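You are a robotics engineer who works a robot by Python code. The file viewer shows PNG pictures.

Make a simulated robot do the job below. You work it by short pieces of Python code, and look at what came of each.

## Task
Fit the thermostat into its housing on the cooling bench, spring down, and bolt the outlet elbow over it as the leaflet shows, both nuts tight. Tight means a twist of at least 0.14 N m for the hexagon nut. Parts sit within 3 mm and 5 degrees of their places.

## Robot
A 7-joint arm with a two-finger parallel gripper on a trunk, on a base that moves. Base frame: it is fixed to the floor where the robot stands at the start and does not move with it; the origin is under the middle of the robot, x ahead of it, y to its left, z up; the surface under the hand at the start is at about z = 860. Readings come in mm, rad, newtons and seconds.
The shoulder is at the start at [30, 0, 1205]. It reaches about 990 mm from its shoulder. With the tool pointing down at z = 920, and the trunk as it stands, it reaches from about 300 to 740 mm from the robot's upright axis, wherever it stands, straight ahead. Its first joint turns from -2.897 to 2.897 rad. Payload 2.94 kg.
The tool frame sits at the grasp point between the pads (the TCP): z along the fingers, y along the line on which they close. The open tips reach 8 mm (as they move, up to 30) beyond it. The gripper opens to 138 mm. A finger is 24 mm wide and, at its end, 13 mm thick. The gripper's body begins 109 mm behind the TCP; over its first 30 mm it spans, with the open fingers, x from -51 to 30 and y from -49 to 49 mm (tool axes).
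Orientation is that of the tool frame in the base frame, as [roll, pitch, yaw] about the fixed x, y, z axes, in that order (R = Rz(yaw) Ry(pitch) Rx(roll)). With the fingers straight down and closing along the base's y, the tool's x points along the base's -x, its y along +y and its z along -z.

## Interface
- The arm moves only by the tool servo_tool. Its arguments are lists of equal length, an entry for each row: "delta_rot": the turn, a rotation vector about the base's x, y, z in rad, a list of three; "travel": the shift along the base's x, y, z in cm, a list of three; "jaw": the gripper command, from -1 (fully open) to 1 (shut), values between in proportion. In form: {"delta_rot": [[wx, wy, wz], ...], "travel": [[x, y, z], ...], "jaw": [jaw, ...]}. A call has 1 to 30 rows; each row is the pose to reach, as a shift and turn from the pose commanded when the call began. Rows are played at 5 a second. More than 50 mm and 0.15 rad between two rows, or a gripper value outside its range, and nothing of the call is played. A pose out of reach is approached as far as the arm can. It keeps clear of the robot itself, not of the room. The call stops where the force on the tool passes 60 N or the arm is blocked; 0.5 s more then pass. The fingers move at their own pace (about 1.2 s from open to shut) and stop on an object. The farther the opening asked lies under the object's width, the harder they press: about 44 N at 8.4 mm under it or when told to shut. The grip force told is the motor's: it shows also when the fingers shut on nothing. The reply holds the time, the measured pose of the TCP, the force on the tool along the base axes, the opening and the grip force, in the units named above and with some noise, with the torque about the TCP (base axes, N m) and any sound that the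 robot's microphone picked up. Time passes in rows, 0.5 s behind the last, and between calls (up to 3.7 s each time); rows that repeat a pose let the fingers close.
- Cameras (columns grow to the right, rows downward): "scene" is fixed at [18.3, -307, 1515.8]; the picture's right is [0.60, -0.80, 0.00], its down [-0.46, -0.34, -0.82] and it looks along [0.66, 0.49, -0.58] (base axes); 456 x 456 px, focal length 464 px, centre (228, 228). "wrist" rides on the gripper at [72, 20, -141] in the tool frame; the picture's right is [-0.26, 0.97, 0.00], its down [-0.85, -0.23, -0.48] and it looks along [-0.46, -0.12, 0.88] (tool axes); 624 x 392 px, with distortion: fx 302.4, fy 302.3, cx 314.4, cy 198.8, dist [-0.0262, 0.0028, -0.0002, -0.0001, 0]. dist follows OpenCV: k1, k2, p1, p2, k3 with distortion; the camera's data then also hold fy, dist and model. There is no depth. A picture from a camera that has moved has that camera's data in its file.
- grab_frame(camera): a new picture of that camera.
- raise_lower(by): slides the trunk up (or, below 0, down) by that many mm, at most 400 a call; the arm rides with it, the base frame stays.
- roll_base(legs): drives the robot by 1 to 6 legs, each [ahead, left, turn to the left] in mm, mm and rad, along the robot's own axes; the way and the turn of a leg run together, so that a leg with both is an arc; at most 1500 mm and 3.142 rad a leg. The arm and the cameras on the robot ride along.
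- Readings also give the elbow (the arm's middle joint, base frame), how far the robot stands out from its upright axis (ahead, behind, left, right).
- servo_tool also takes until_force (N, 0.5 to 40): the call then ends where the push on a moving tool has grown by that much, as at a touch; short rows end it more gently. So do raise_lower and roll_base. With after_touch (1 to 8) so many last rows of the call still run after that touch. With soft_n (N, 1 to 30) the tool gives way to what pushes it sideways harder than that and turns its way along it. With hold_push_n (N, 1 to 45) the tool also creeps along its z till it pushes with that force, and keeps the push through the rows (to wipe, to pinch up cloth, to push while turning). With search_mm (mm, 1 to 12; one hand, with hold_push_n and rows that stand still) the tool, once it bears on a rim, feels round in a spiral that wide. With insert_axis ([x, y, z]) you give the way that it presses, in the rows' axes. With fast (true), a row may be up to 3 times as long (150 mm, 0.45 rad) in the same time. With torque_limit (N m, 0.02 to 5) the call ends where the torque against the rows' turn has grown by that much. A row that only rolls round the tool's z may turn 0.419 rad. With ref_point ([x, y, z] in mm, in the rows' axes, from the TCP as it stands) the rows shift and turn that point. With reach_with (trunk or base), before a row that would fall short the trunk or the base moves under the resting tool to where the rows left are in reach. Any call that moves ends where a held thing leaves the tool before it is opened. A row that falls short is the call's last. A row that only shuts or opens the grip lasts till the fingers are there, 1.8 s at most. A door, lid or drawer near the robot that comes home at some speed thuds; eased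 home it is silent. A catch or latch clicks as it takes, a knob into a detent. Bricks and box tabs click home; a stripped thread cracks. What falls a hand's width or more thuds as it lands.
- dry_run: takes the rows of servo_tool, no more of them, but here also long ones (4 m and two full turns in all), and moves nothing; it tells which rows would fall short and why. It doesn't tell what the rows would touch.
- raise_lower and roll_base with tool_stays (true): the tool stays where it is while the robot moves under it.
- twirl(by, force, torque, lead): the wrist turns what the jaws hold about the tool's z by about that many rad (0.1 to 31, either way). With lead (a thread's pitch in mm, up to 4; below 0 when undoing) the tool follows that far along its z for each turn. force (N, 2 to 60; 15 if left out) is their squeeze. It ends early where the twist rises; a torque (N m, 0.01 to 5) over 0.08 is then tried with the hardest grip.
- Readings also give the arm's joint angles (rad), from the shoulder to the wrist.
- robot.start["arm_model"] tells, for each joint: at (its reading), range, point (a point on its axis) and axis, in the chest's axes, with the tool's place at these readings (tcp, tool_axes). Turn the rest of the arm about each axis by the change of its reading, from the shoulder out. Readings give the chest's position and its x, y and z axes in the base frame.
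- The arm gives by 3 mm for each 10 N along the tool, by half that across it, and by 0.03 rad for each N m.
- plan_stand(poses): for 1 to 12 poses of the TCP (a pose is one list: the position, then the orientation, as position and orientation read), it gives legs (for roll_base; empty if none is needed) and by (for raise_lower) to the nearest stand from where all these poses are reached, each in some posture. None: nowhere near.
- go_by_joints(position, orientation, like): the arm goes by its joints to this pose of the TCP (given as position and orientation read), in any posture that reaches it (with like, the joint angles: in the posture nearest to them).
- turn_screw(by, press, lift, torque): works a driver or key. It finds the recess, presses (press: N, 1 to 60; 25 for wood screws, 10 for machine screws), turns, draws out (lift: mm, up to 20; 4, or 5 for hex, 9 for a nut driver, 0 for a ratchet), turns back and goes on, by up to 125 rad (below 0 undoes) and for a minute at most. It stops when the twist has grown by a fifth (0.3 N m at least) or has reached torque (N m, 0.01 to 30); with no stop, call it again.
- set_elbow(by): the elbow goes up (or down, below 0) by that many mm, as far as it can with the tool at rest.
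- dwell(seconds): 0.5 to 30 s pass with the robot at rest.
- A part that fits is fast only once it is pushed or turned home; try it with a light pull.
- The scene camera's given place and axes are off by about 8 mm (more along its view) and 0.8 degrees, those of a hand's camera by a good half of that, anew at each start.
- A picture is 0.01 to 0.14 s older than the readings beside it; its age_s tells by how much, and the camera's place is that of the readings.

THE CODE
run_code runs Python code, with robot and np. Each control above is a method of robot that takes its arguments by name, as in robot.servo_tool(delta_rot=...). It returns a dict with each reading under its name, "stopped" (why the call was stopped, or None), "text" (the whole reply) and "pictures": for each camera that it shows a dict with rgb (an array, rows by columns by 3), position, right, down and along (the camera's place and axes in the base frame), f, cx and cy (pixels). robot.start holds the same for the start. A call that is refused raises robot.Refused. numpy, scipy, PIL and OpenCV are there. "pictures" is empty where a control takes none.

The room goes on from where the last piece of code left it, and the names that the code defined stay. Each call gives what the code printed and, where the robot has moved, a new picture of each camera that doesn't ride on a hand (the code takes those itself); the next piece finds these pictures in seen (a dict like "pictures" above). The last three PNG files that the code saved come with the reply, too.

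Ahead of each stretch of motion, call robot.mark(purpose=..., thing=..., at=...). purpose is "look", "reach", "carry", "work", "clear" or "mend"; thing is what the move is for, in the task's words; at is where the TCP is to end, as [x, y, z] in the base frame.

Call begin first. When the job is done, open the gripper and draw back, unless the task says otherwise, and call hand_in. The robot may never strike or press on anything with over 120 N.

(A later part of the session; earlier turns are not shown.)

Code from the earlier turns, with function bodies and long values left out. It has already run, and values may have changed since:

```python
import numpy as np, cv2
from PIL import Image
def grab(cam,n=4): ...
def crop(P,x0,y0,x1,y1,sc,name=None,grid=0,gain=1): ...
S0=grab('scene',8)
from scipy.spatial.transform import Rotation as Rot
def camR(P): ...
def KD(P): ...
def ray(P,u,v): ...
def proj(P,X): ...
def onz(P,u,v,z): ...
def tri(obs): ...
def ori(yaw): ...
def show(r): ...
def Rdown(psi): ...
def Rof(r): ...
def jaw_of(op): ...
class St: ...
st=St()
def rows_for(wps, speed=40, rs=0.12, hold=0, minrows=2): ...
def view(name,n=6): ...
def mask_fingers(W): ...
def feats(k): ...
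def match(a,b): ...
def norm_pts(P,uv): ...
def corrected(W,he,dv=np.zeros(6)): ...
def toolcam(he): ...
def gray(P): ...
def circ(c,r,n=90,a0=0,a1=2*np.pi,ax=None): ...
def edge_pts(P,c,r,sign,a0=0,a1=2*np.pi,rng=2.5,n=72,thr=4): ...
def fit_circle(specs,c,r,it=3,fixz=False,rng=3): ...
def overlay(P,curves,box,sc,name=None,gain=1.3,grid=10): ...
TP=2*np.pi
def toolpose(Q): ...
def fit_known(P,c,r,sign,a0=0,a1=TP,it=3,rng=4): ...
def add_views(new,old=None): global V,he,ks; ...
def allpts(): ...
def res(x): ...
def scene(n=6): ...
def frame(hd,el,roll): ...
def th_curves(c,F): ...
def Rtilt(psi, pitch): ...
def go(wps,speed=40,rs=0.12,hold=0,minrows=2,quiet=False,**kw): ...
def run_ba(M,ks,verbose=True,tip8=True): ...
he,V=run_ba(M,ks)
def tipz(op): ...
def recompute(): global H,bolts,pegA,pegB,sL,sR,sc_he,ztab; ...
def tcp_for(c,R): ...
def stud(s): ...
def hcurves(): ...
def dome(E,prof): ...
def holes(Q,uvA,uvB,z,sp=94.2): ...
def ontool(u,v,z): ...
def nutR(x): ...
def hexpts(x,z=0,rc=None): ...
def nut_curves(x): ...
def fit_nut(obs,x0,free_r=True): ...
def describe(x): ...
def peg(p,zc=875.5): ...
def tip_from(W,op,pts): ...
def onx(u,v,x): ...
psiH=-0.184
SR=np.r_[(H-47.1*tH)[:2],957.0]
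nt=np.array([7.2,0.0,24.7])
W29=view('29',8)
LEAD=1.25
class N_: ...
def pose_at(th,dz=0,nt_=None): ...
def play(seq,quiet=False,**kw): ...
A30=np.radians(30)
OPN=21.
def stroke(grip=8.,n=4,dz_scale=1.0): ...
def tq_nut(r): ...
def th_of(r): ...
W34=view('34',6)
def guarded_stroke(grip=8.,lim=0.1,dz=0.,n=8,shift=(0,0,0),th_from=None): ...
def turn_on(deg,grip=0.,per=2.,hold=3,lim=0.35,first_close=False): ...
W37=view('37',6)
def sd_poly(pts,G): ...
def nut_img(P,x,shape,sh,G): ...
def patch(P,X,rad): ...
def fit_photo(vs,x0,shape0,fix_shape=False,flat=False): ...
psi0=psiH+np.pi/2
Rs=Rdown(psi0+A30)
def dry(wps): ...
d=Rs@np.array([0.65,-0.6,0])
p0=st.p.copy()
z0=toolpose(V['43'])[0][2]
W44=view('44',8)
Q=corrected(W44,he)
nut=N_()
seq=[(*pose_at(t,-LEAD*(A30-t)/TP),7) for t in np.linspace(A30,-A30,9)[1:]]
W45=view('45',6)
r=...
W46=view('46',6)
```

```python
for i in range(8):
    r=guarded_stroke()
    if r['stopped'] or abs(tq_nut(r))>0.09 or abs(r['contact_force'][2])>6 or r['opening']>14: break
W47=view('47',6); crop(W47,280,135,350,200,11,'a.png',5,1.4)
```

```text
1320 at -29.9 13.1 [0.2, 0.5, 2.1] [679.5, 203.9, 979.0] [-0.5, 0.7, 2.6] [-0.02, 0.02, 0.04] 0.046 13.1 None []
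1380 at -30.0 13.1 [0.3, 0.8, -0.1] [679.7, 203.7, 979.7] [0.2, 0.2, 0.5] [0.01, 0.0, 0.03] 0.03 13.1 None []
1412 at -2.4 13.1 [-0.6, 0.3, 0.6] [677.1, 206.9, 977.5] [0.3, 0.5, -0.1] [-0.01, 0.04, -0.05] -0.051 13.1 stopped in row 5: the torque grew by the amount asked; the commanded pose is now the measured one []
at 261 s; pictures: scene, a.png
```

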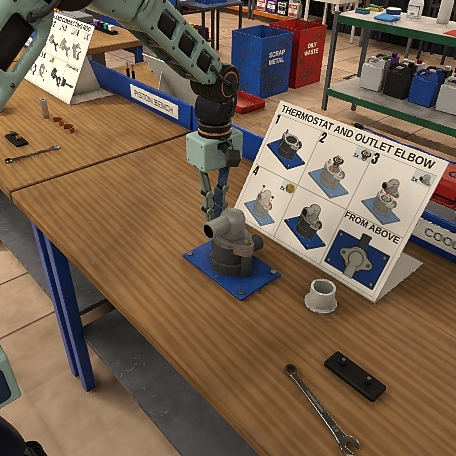

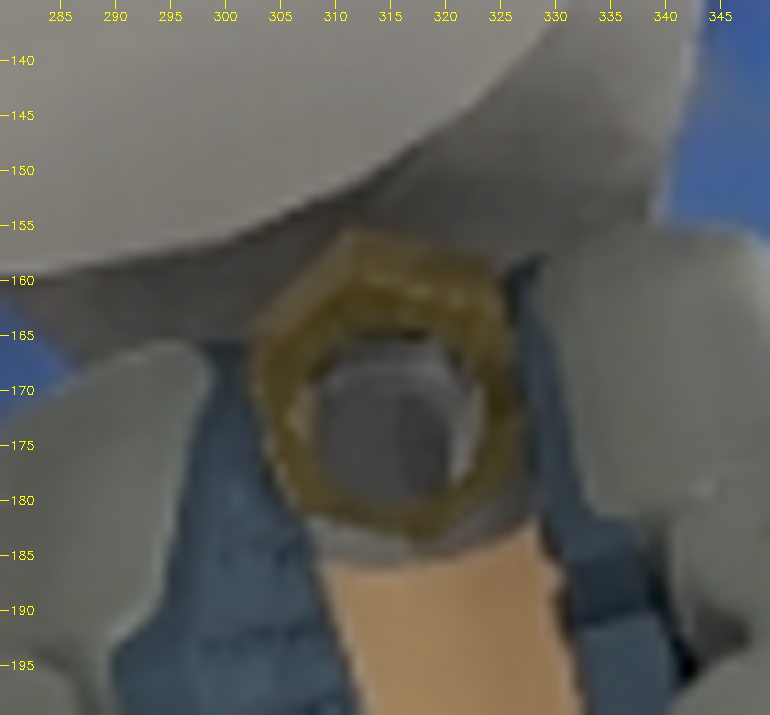

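```python
for i in range(6):
    r=turn_on(5 if i==0 else (4 if tq_nut(r)<0.17 else 2),first_close=(i==0),hold=1)
    if r['stopped'] or tq_nut(r)>0.225: break
W48=view('48',6); crop(W48,280,135,350,200,11,'a.png',5,1.4)
```

```text
at -6.8 [1.4, -0.4, 0.5] [-0.01, -0.04, 0.09] nut 0.079 13.1 43.7 None []
at -10.6 [0.1, -0.3, 0.2] [-0.07, 0.01, 0.09] nut 0.089 12.8 43.7 None []
at -14.7 [0.7, -0.3, -0.3] [0.05, -0.06, 0.18] nut 0.174 13.1 43.8 None []
at -16.7 [-0.3, -0.4, 0.0] [-0.1, 0.02, 0.14] nut 0.141 13.1 43.8 None []
at -20.7 [1.8, 0.5, 0.2] [0.02, 0.0, 0.1] nut 0.091 13.1 44.0 None []
at -24.6 [1.6, -1.1, 0.0] [-0.01, 0.02, 0.14] nut 0.126 13.1 43.9 None []
at 266 s; pictures: scene, a.png
```

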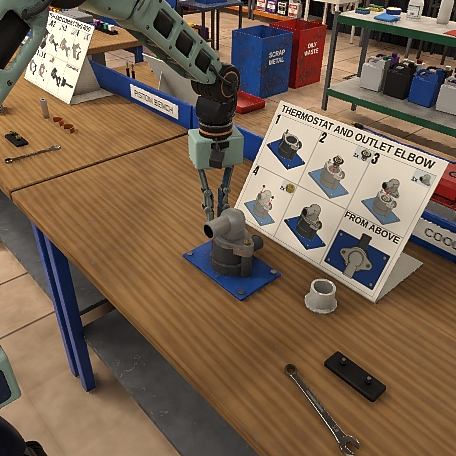

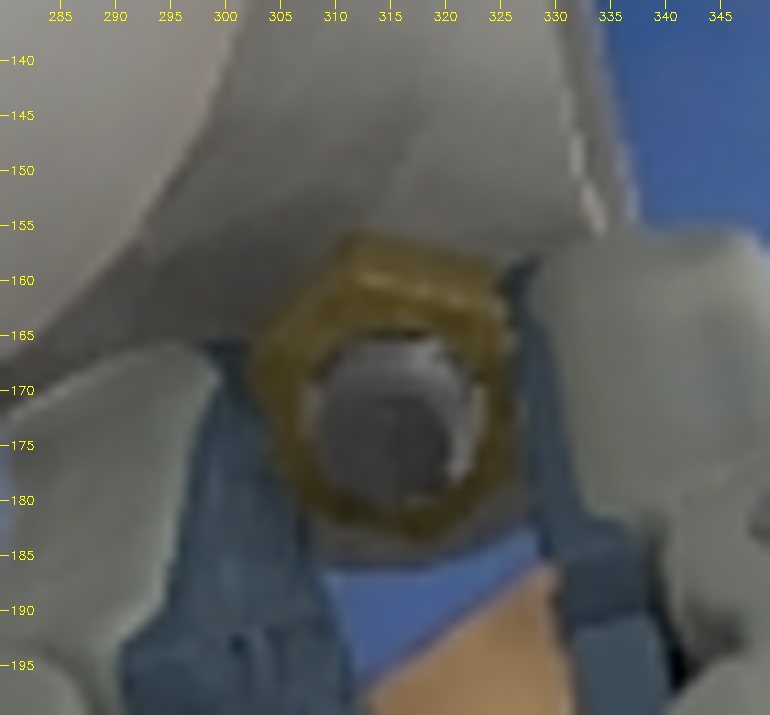

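```python
for i in range(3):
    r=turn_on(5,per=2.5,hold=1)
    if r['stopped'] or tq_nut(r)>0.23: break
W49=view('49',6); crop(W49,260,125,360,205,9,'a.png',5,1.4)
```

```text
at -29.7 [-0.2, -1.1, -0.3] [0.06, -0.04, 0.12] nut 0.116 13.1 44.2 None []
at -34.7 [1.0, -2.1, -0.2] [0.04, -0.01, 0.19] nut 0.174 13.1 43.6 None []
at -39.5 [1.3, 0.0, 0.6] [-0.1, 0.05, 0.21] nut 0.204 13.1 44.3 None []
at 268 s; pictures: scene, a.png
```

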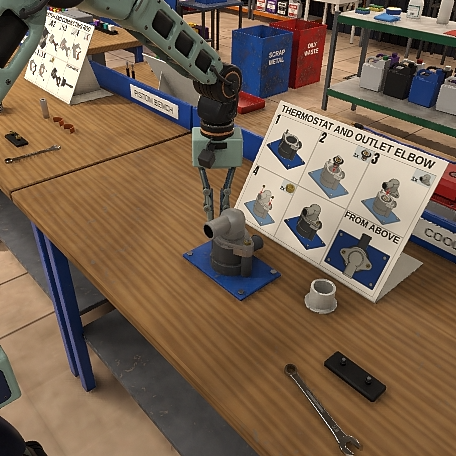

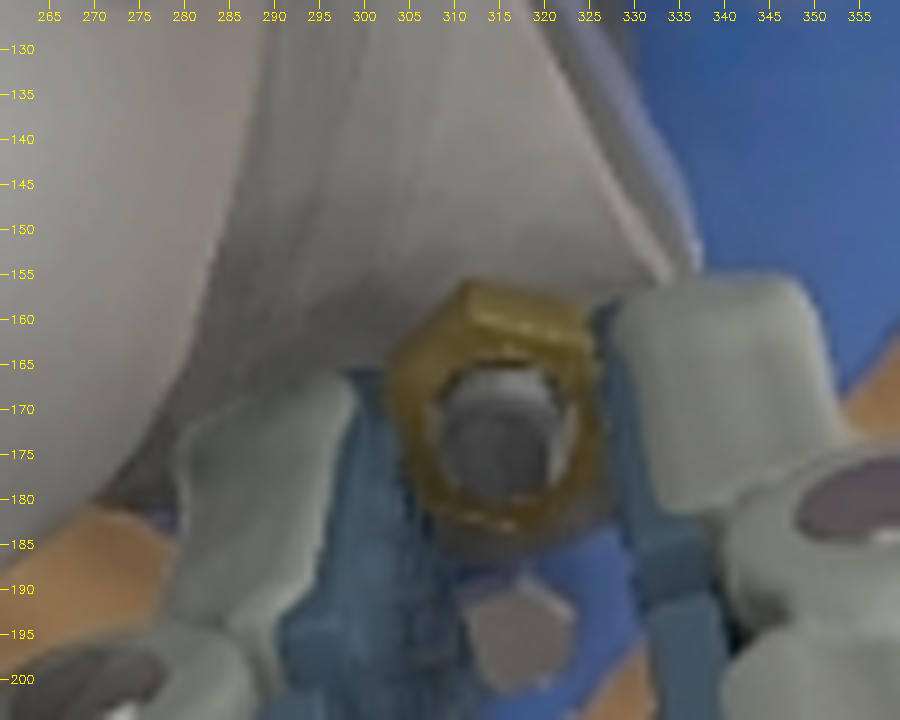

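```python
def regrip(back=60,up=0.,grip=0.):
    ax=st.p+st.R@nut.nt; R0=st.R.copy(); s=[(st.p.copy(),R0,OPN)]
    for f in [.25,.5,.75,1,1]:
        R=Rot.from_euler('z',np.radians(back*f)).as_matrix()@R0; s.append((ax+[0,0,up*f]-R@nut.nt,R,OPN))
    s.append((s[-1][0],s[-1][1],grip))
    r=play(s,fast=True,quiet=True); print('regrip',r['position'],r['contact_force'],r['torque'],r['opening'],r['stopped']); return r
r=regrip(60,0.8)
for i in range(6):
    r=turn_on(8,per=2.7,hold=1,lim=0.4)
    if r['stopped'] or tq_nut(r)>0.26 or r['opening']>13.8: break
W50=view('50',6); crop(W50,280,135,350,200,11,'a.png',5,1.4)
```

```text
regrip [673.5, 206.2, 979.2] [-1.4, 0.2, -0.9] [-0.07, 0.04, 0.0] 13.1 None
at 12.5 [2.2, 0.2, -0.4] [-0.05, -0.04, 0.21] nut 0.194 13.1 43.5 None []
at 4.7 [-0.4, 2.7, -0.5] [0.02, 0.02, 0.42] nut 0.425 13.1 43.8 None []
at 273 s; pictures: scene, a.png
```

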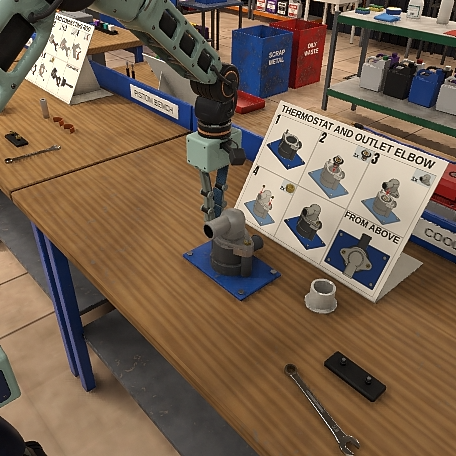

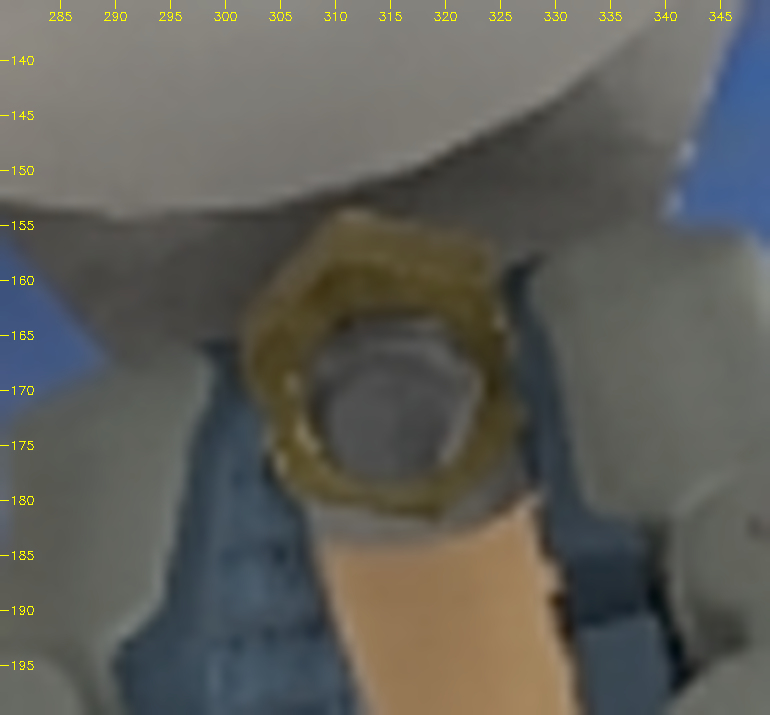

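```python
robot.mark(purpose='clear',thing='hexagon nut',at=(st.p+[0,0,65]).tolist())
r=go([(st.p,st.R,22)],minrows=1,quiet=True); print(r['torque'],r['opening'])
W51=view('51',6)
psi0=psiH-np.pi/2; Rs=Rdown(psi0+np.radians(8)); off=np.array([0.6,-0.3,0])
g=np.r_[(SR-Rs@nt)[:2],980.3]
robot.mark(purpose='reach',thing='hexagon nut',at=g.tolist())
wps=[(st.p+[0,1,30],st.R,22),(st.p+[0,0,68],Rdown(1.25),22),([664,152,1056],Rdown(-0.1),22),(g+off+[0,0,66],Rdown(psi0+np.radians(20)),22),(g+off+[0,0,35],Rs,22),(g+off+[0,0,10],Rs,22)]
rows=rows_for(wps,26,0.135); print(len(rows['jaw']))
d=dry(wps)
if len(rows['jaw'])<=30: r=go(wps,speed=26,rs=0.135)
else:
    r=go(wps[:3],speed=24,rs=0.12); r=go(wps[3:],speed=24,rs=0.12)
W52=view('52',8)
Image.fromarray(np.hstack([crop(W51,280,135,350,200,11,None,5,1.4),crop(W52,280,135,350,200,11,None,5,1.4)])).save('a.png')
Q=corrected(W52,he); p,R=toolpose(Q); print(R.T@(SR+[0,0,2]-p))
```

```text
[0.03, -0.01, 0.0] 22.1
27
every row is in reach
{'time': 279.5, 'position': [656.4, 97.8, 990.8], 'orientation': [-3.141, 0.0, 1.531], 'contact_force': [-0.2, 0.9, 0.0], 'torque': [0.02, -0.01, 0.0], 'opening': 22.1, 'grip_force': 0.2, 'stopped': None}
['joint angles: [-0.316, 0.777, -0.562, 1.553, 0.475, 0.953, 1.023]', "joints allow a turn about the tool's z of: [2.269, -5.061]", 'robot x, y, heading: [96.2, 240.9, -0.192]']
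[ 8.66  1.18 32.13]
at 280 s; pictures: scene, a.png
```

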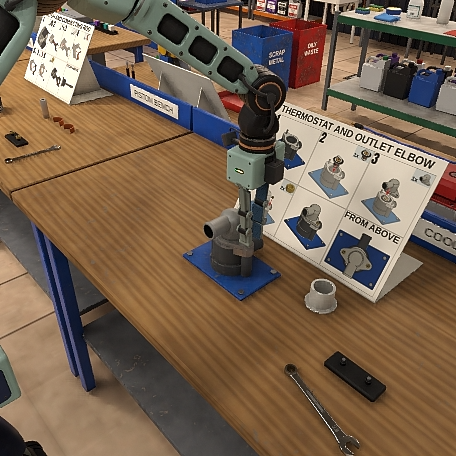

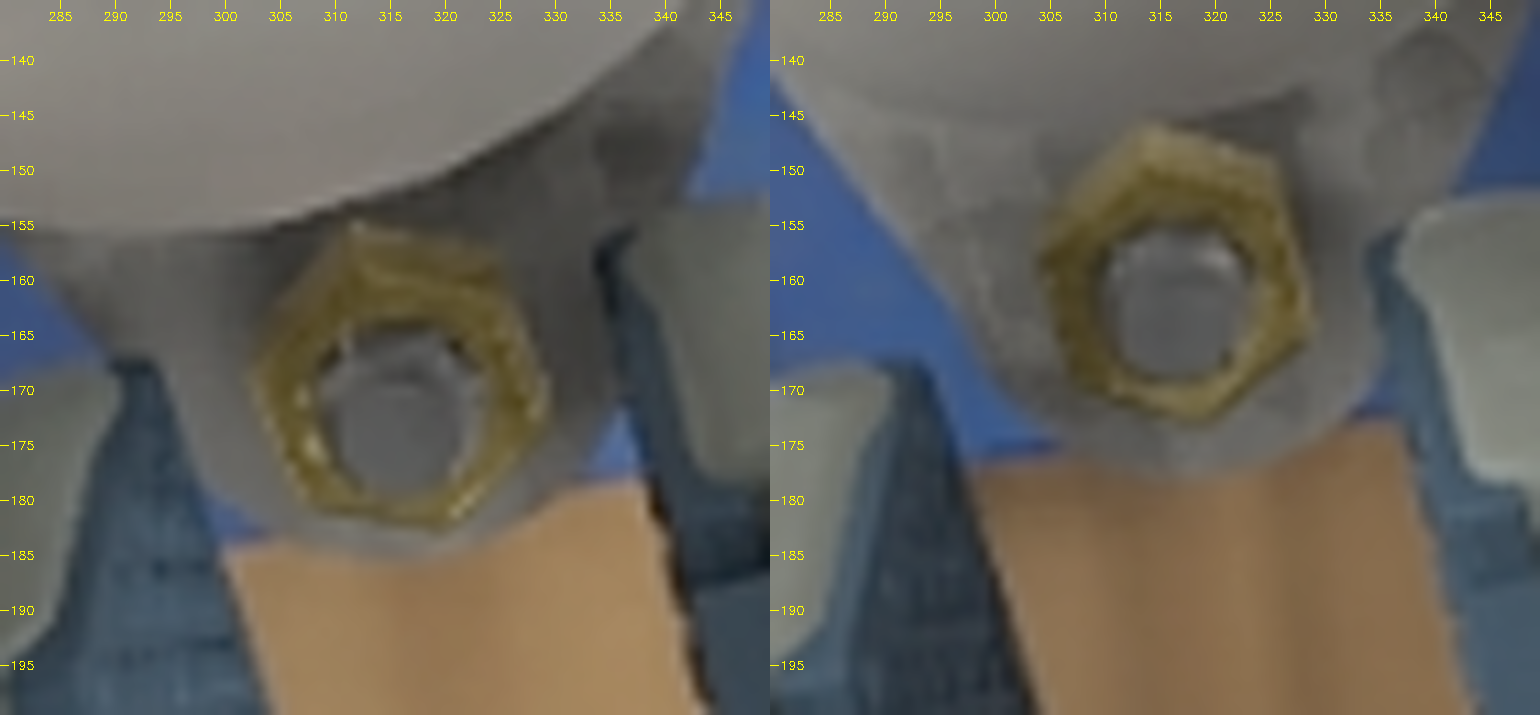

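```python
T=dict(toolcam(he)); s_t=ontool(316.2,163.7,32.0); print(s_t)
d=Rs@np.array([s_t[0]-7.0,s_t[1],0]); p0=st.p.copy()
r=go([(p0+d+[0,0,-4],Rs,22),(p0+d+[0,0,-10.5],Rs,22)],speed=3,until_force=4)
assert not r['stopped']
nut=N_(); nut.psi0=psi0; nut.nt=nt.copy()
robot.mark(purpose='work',thing='hexagon nut',at=st.p.tolist())
for i in range(7):
    r=turn_on(8 if i==0 else 4,per=2,hold=1,lim=0.4,first_close=(i==0))
    if r['stopped'] or tq_nut(r)>0.3 or r['opening']>13.8: break
W53=view('53',6); crop(W53,280,135,350,200,11,'a.png',5,1.4)
```

```text
[ 8.91  0.99 32.  ]
{'time': 281.2, 'position': [656.6, 100.6, 980.4], 'orientation': [-3.141, 0.0, 1.532], 'contact_force': [-0.3, 1.0, 0.2], 'torque': [0.0, -0.02, -0.01], 'opening': 22.1, 'grip_force': 0.4, 'stopped': None}
['joint angles: [-0.314, 0.792, -0.553, 1.555, 0.482, 0.934, 1.021]', "joints allow a turn about the tool's z of: [2.269, -5.061]", 'robot x, y, heading: [96.2, 240.9, -0.192]']
at 0.6 [-0.3, -0.4, 4.6] [0.05, 0.07, 0.16] nut 0.158 7.9 43.8 None []
at -3.5 [0.7, 1.1, 5.4] [0.05, 0.04, 0.25] nut 0.253 7.9 43.4 None []
at -7.5 [-1.4, 0.5, 3.6] [0.03, -0.01, 0.19] nut 0.179 7.9 44.2 None []
at -11.3 [0.0, -0.7, 4.8] [0.0, 0.04, 0.18] nut 0.182 7.9 44.1 None []
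at -15.3 [0.4, 0.0, 2.2] [-0.05, 0.01, 0.26] nut 0.263 7.1 43.5 None []
at -19.2 [1.5, -0.5, 3.2] [-0.05, 0.01, 0.29] nut 0.301 7.3 43.8 None []
at 288 s; pictures: scene, a.png
```

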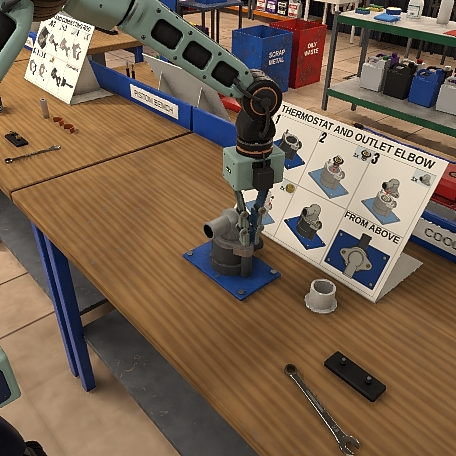

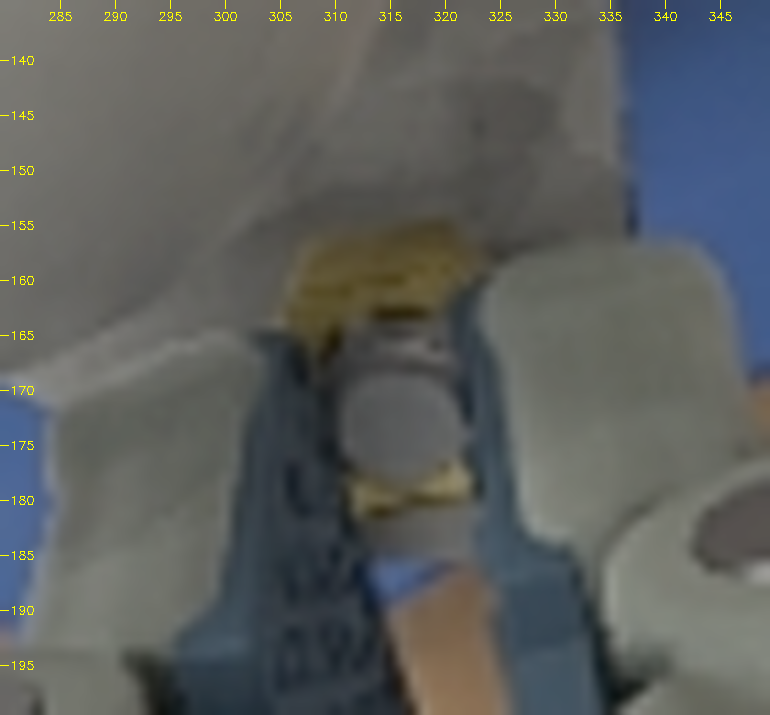

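```python
robot.mark(purpose='mend',thing='hexagon nut',at=(st.p+[0,0,-2.5]).tolist())
ax=st.p+st.R@nut.nt; R0=st.R.copy(); s=[(st.p.copy(),R0,22)]
for f in [.25,.5,.75,1]:
    R=Rot.from_euler('z',np.radians(27.5*f)).as_matrix()@R0; s.append((ax+[0,0,-2.5*f]-R@nut.nt,R,22))
r=play(s); print(np.degrees(th_of(r)))
W54=view('54',8)
Image.fromarray(np.hstack([crop(W54,280,135,350,200,11,None,5,1.4),crop(W37,280,135,350,200,11,None,5,1.4)])).save('a.png')
```

```text
{'time': 289.3, 'position': [657.7, 99.5, 977.8], 'orientation': [3.141, 0.004, 1.524], 'contact_force': [0.6, -0.2, 0.4], 'torque': [0.02, 0.0, 0.0], 'opening': 22.2, 'grip_force': 0.0, 'stopped': None}
['joint angles: [-0.307, 0.792, -0.541, 1.56, 0.475, 0.923, 1.035]', "joints allow a turn about the tool's z of: [2.269, -5.061]", 'robot x, y, heading: [96.2, 240.9, -0.192]']
7.8613272341959455
at 289 s; pictures: scene, a.png
```

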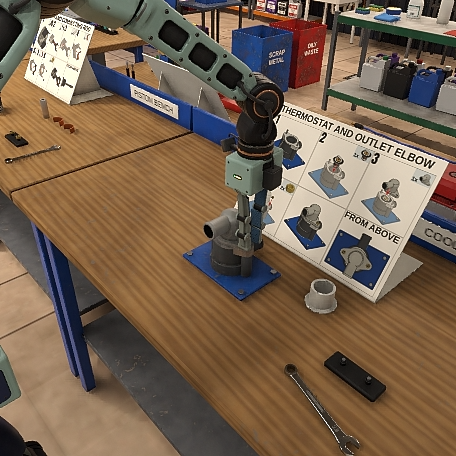

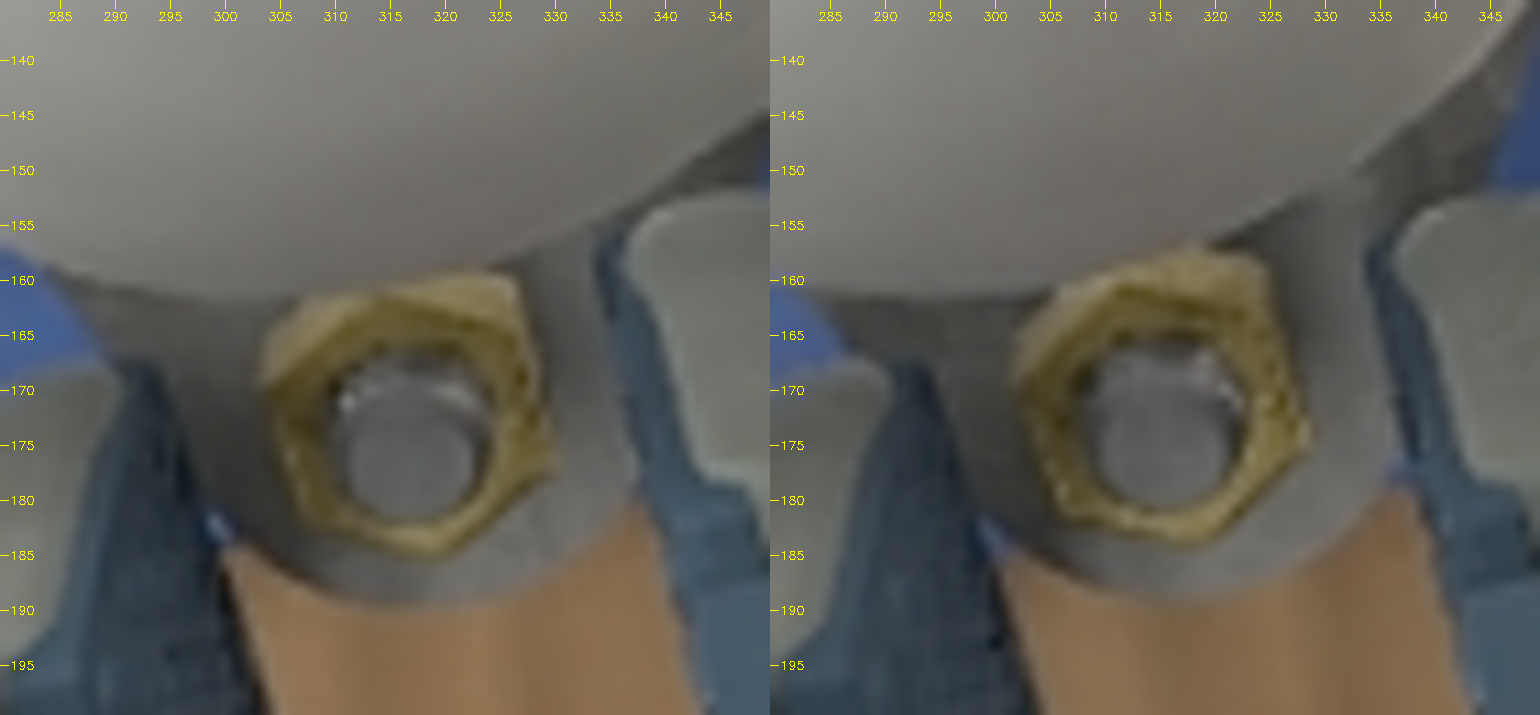

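```python
robot.mark(purpose='work',thing='hexagon nut',at=st.p.tolist())
r=play([(st.p+st.R@[0,0.55,0],st.R,18),(st.p+st.R@[0,0.55,0],st.R,0)])
assert 12<r['opening']<14
for i in range(8):
    r=turn_on(6 if i==0 else 4,per=2,hold=1,lim=0.4)
    if r['stopped'] or tq_nut(r)>0.3 or not 12<r['opening']<13.8: break
W55=view('55',6); crop(W55,280,135,350,200,11,'a.png',5,1.4)
```

```text
{'time': 290.5, 'position': [658.0, 99.9, 977.5], 'orientation': [3.141, 0.004, 1.524], 'contact_force': [-0.2, 0.3, 0.3], 'torque': [-0.02, 0.05, -0.04], 'opening': 13.3, 'grip_force': 44.3, 'stopped': None}
['joint angles: [-0.307, 0.794, -0.541, 1.557, 0.475, 0.925, 1.035]', "joints allow a turn about the tool's z of: [2.269, -5.061]", 'robot x, y, heading: [96.2, 240.9, -0.192]']
at 2.4 [-0.6, -0.9, 0.1] [0.04, 0.04, 0.32] nut 0.317 13.5 43.0 None []
at 292 s; pictures: scene, a.png
```

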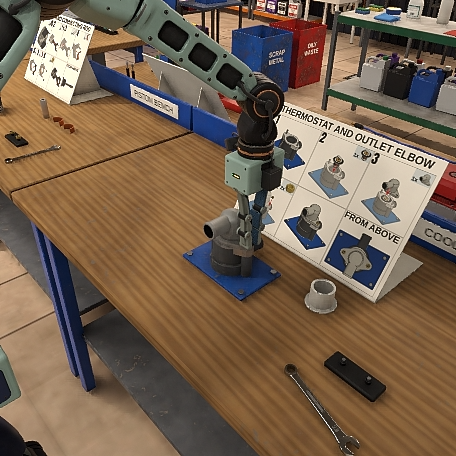

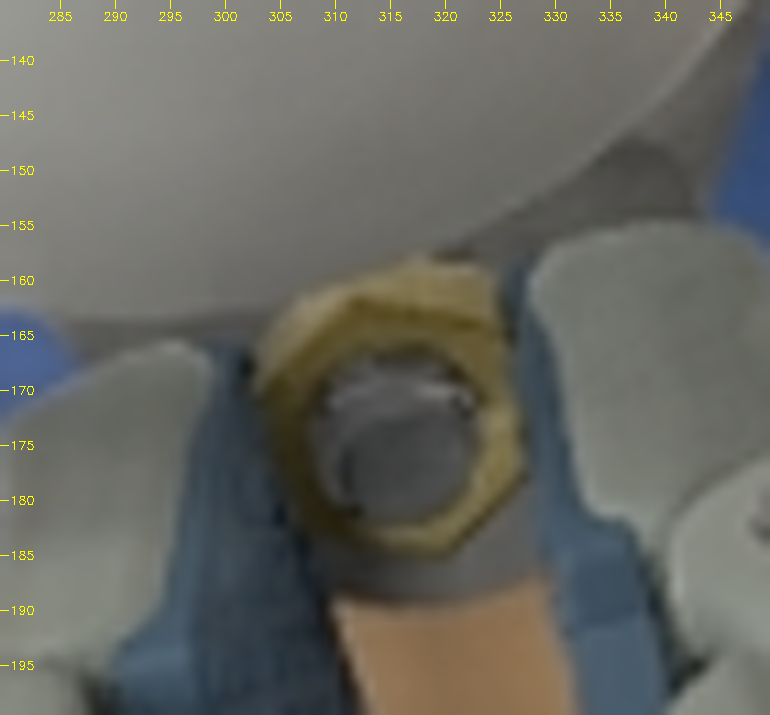

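```python
robot.mark(purpose='clear',thing='hexagon nut',at=[580,140,1110])
r=go([(st.p,st.R,22)],minrows=1,quiet=True)
r=go([(st.p+[0,-1,30],st.R,22),(st.p+[-3,-4,75],st.R,30),([580,140,1110],Rdown(-0.7),110)],speed=26,rs=0.11)
W56=view('56',8); S56=scene(8)
crop(W56,0,0,624,392,2,'a.png',50)
crop(S56,175,190,295,310,9,'b.png',10,1.3)
Image.fromarray(np.hstack([crop(S0,270,260,400,456,5),crop(S56,270,260,400,456,5)])).save('c.png')
```

```text
{'time': 295.9, 'position': [580.0, 138.2, 1111.4], 'orientation': [-3.14, 0.003, 2.45], 'contact_force': [1.0, 0.1, 0.4], 'torque': [-0.01, 0.0, 0.01], 'opening': 110.5, 'grip_force': 0.1, 'stopped': None}
['joint angles: [-0.358, 0.358, -0.463, 1.782, 0.18, 1.04, 0.33]', "joints allow a turn about the tool's z of: [3.316, -3.665]", 'robot x, y, heading: [96.2, 240.9, -0.192]']
at 296 s; pictures: scene, a.png, b.png, c.png
```

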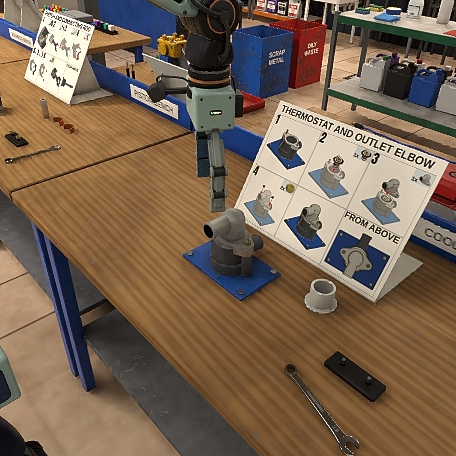

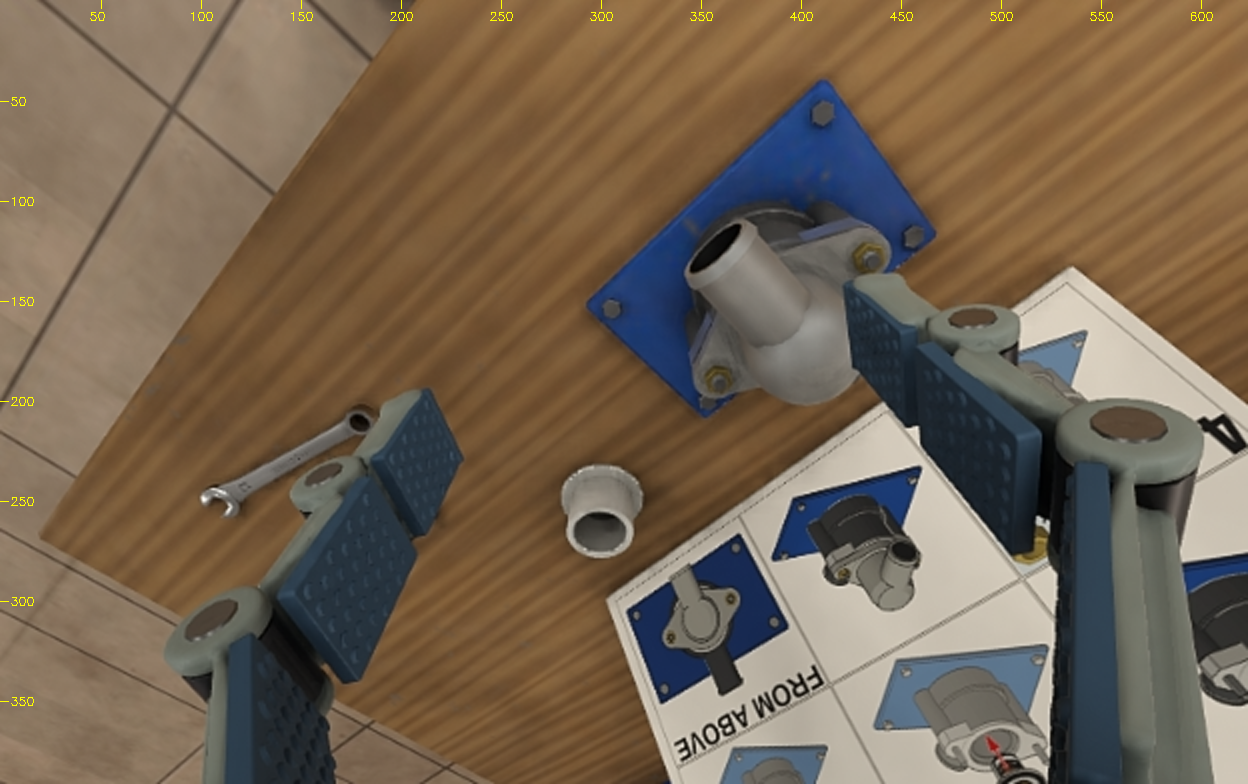

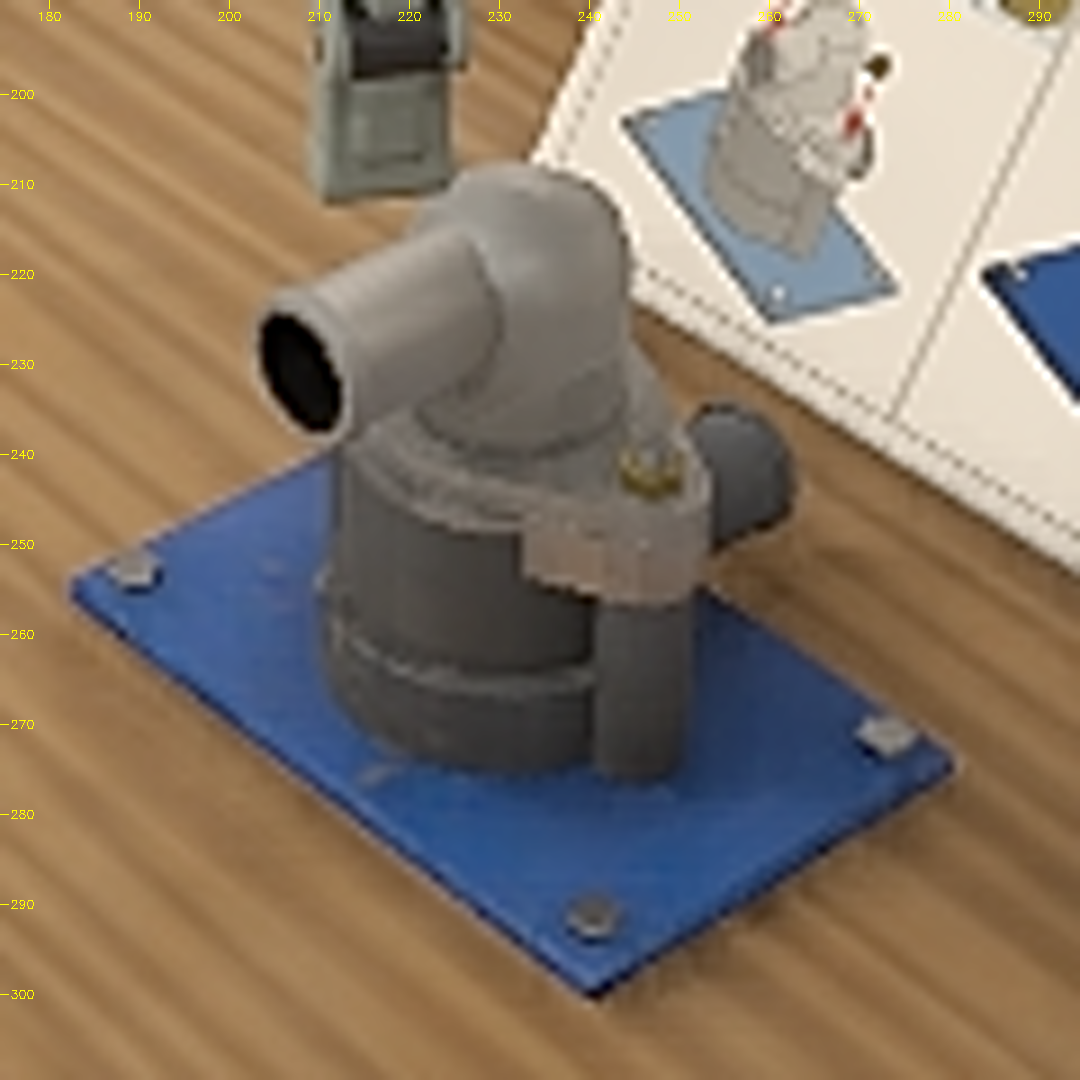

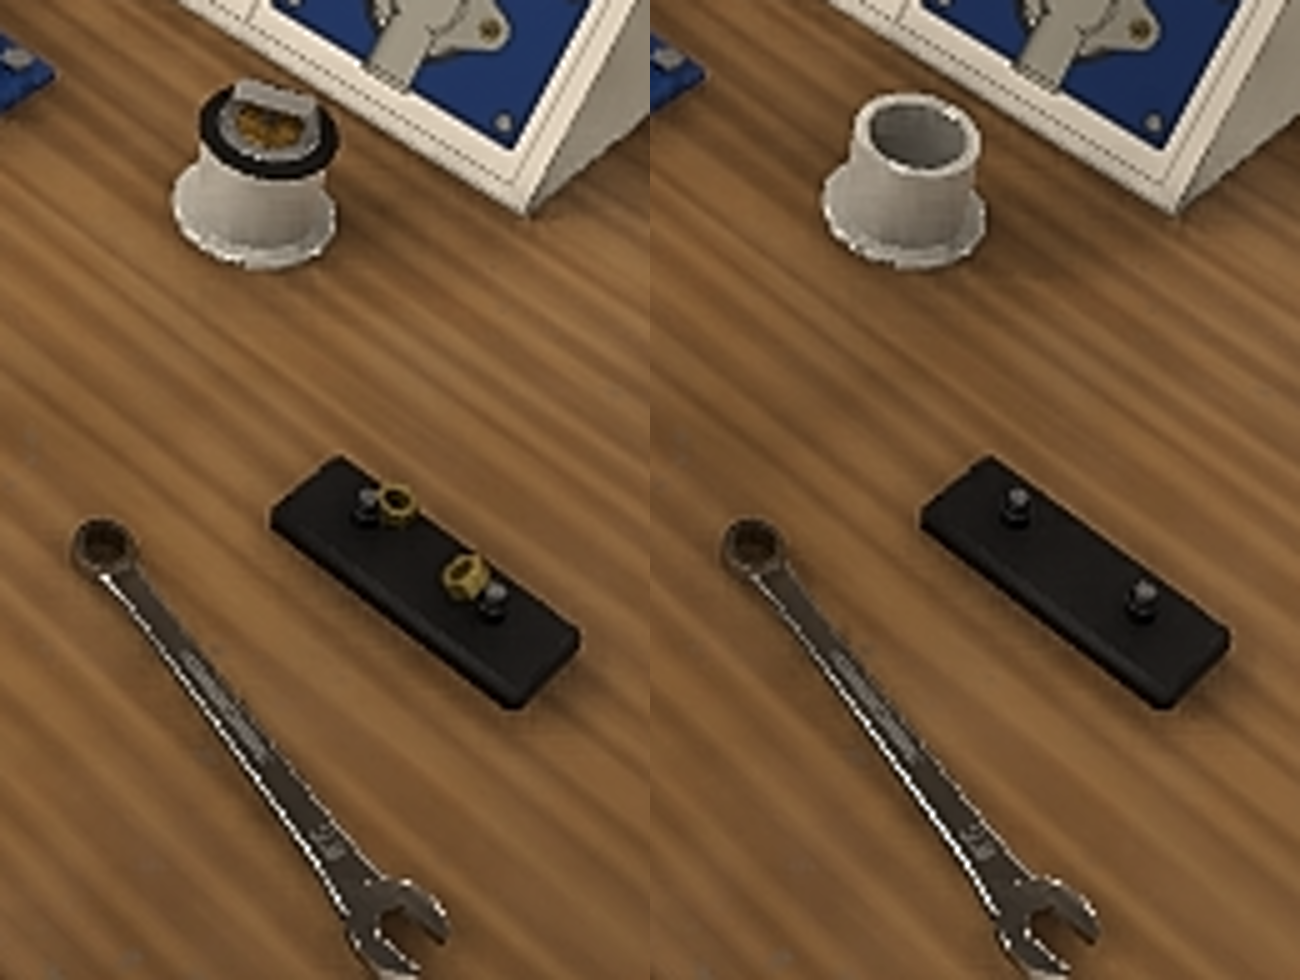

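Request:
hand_in()

```text
Handed in.
```

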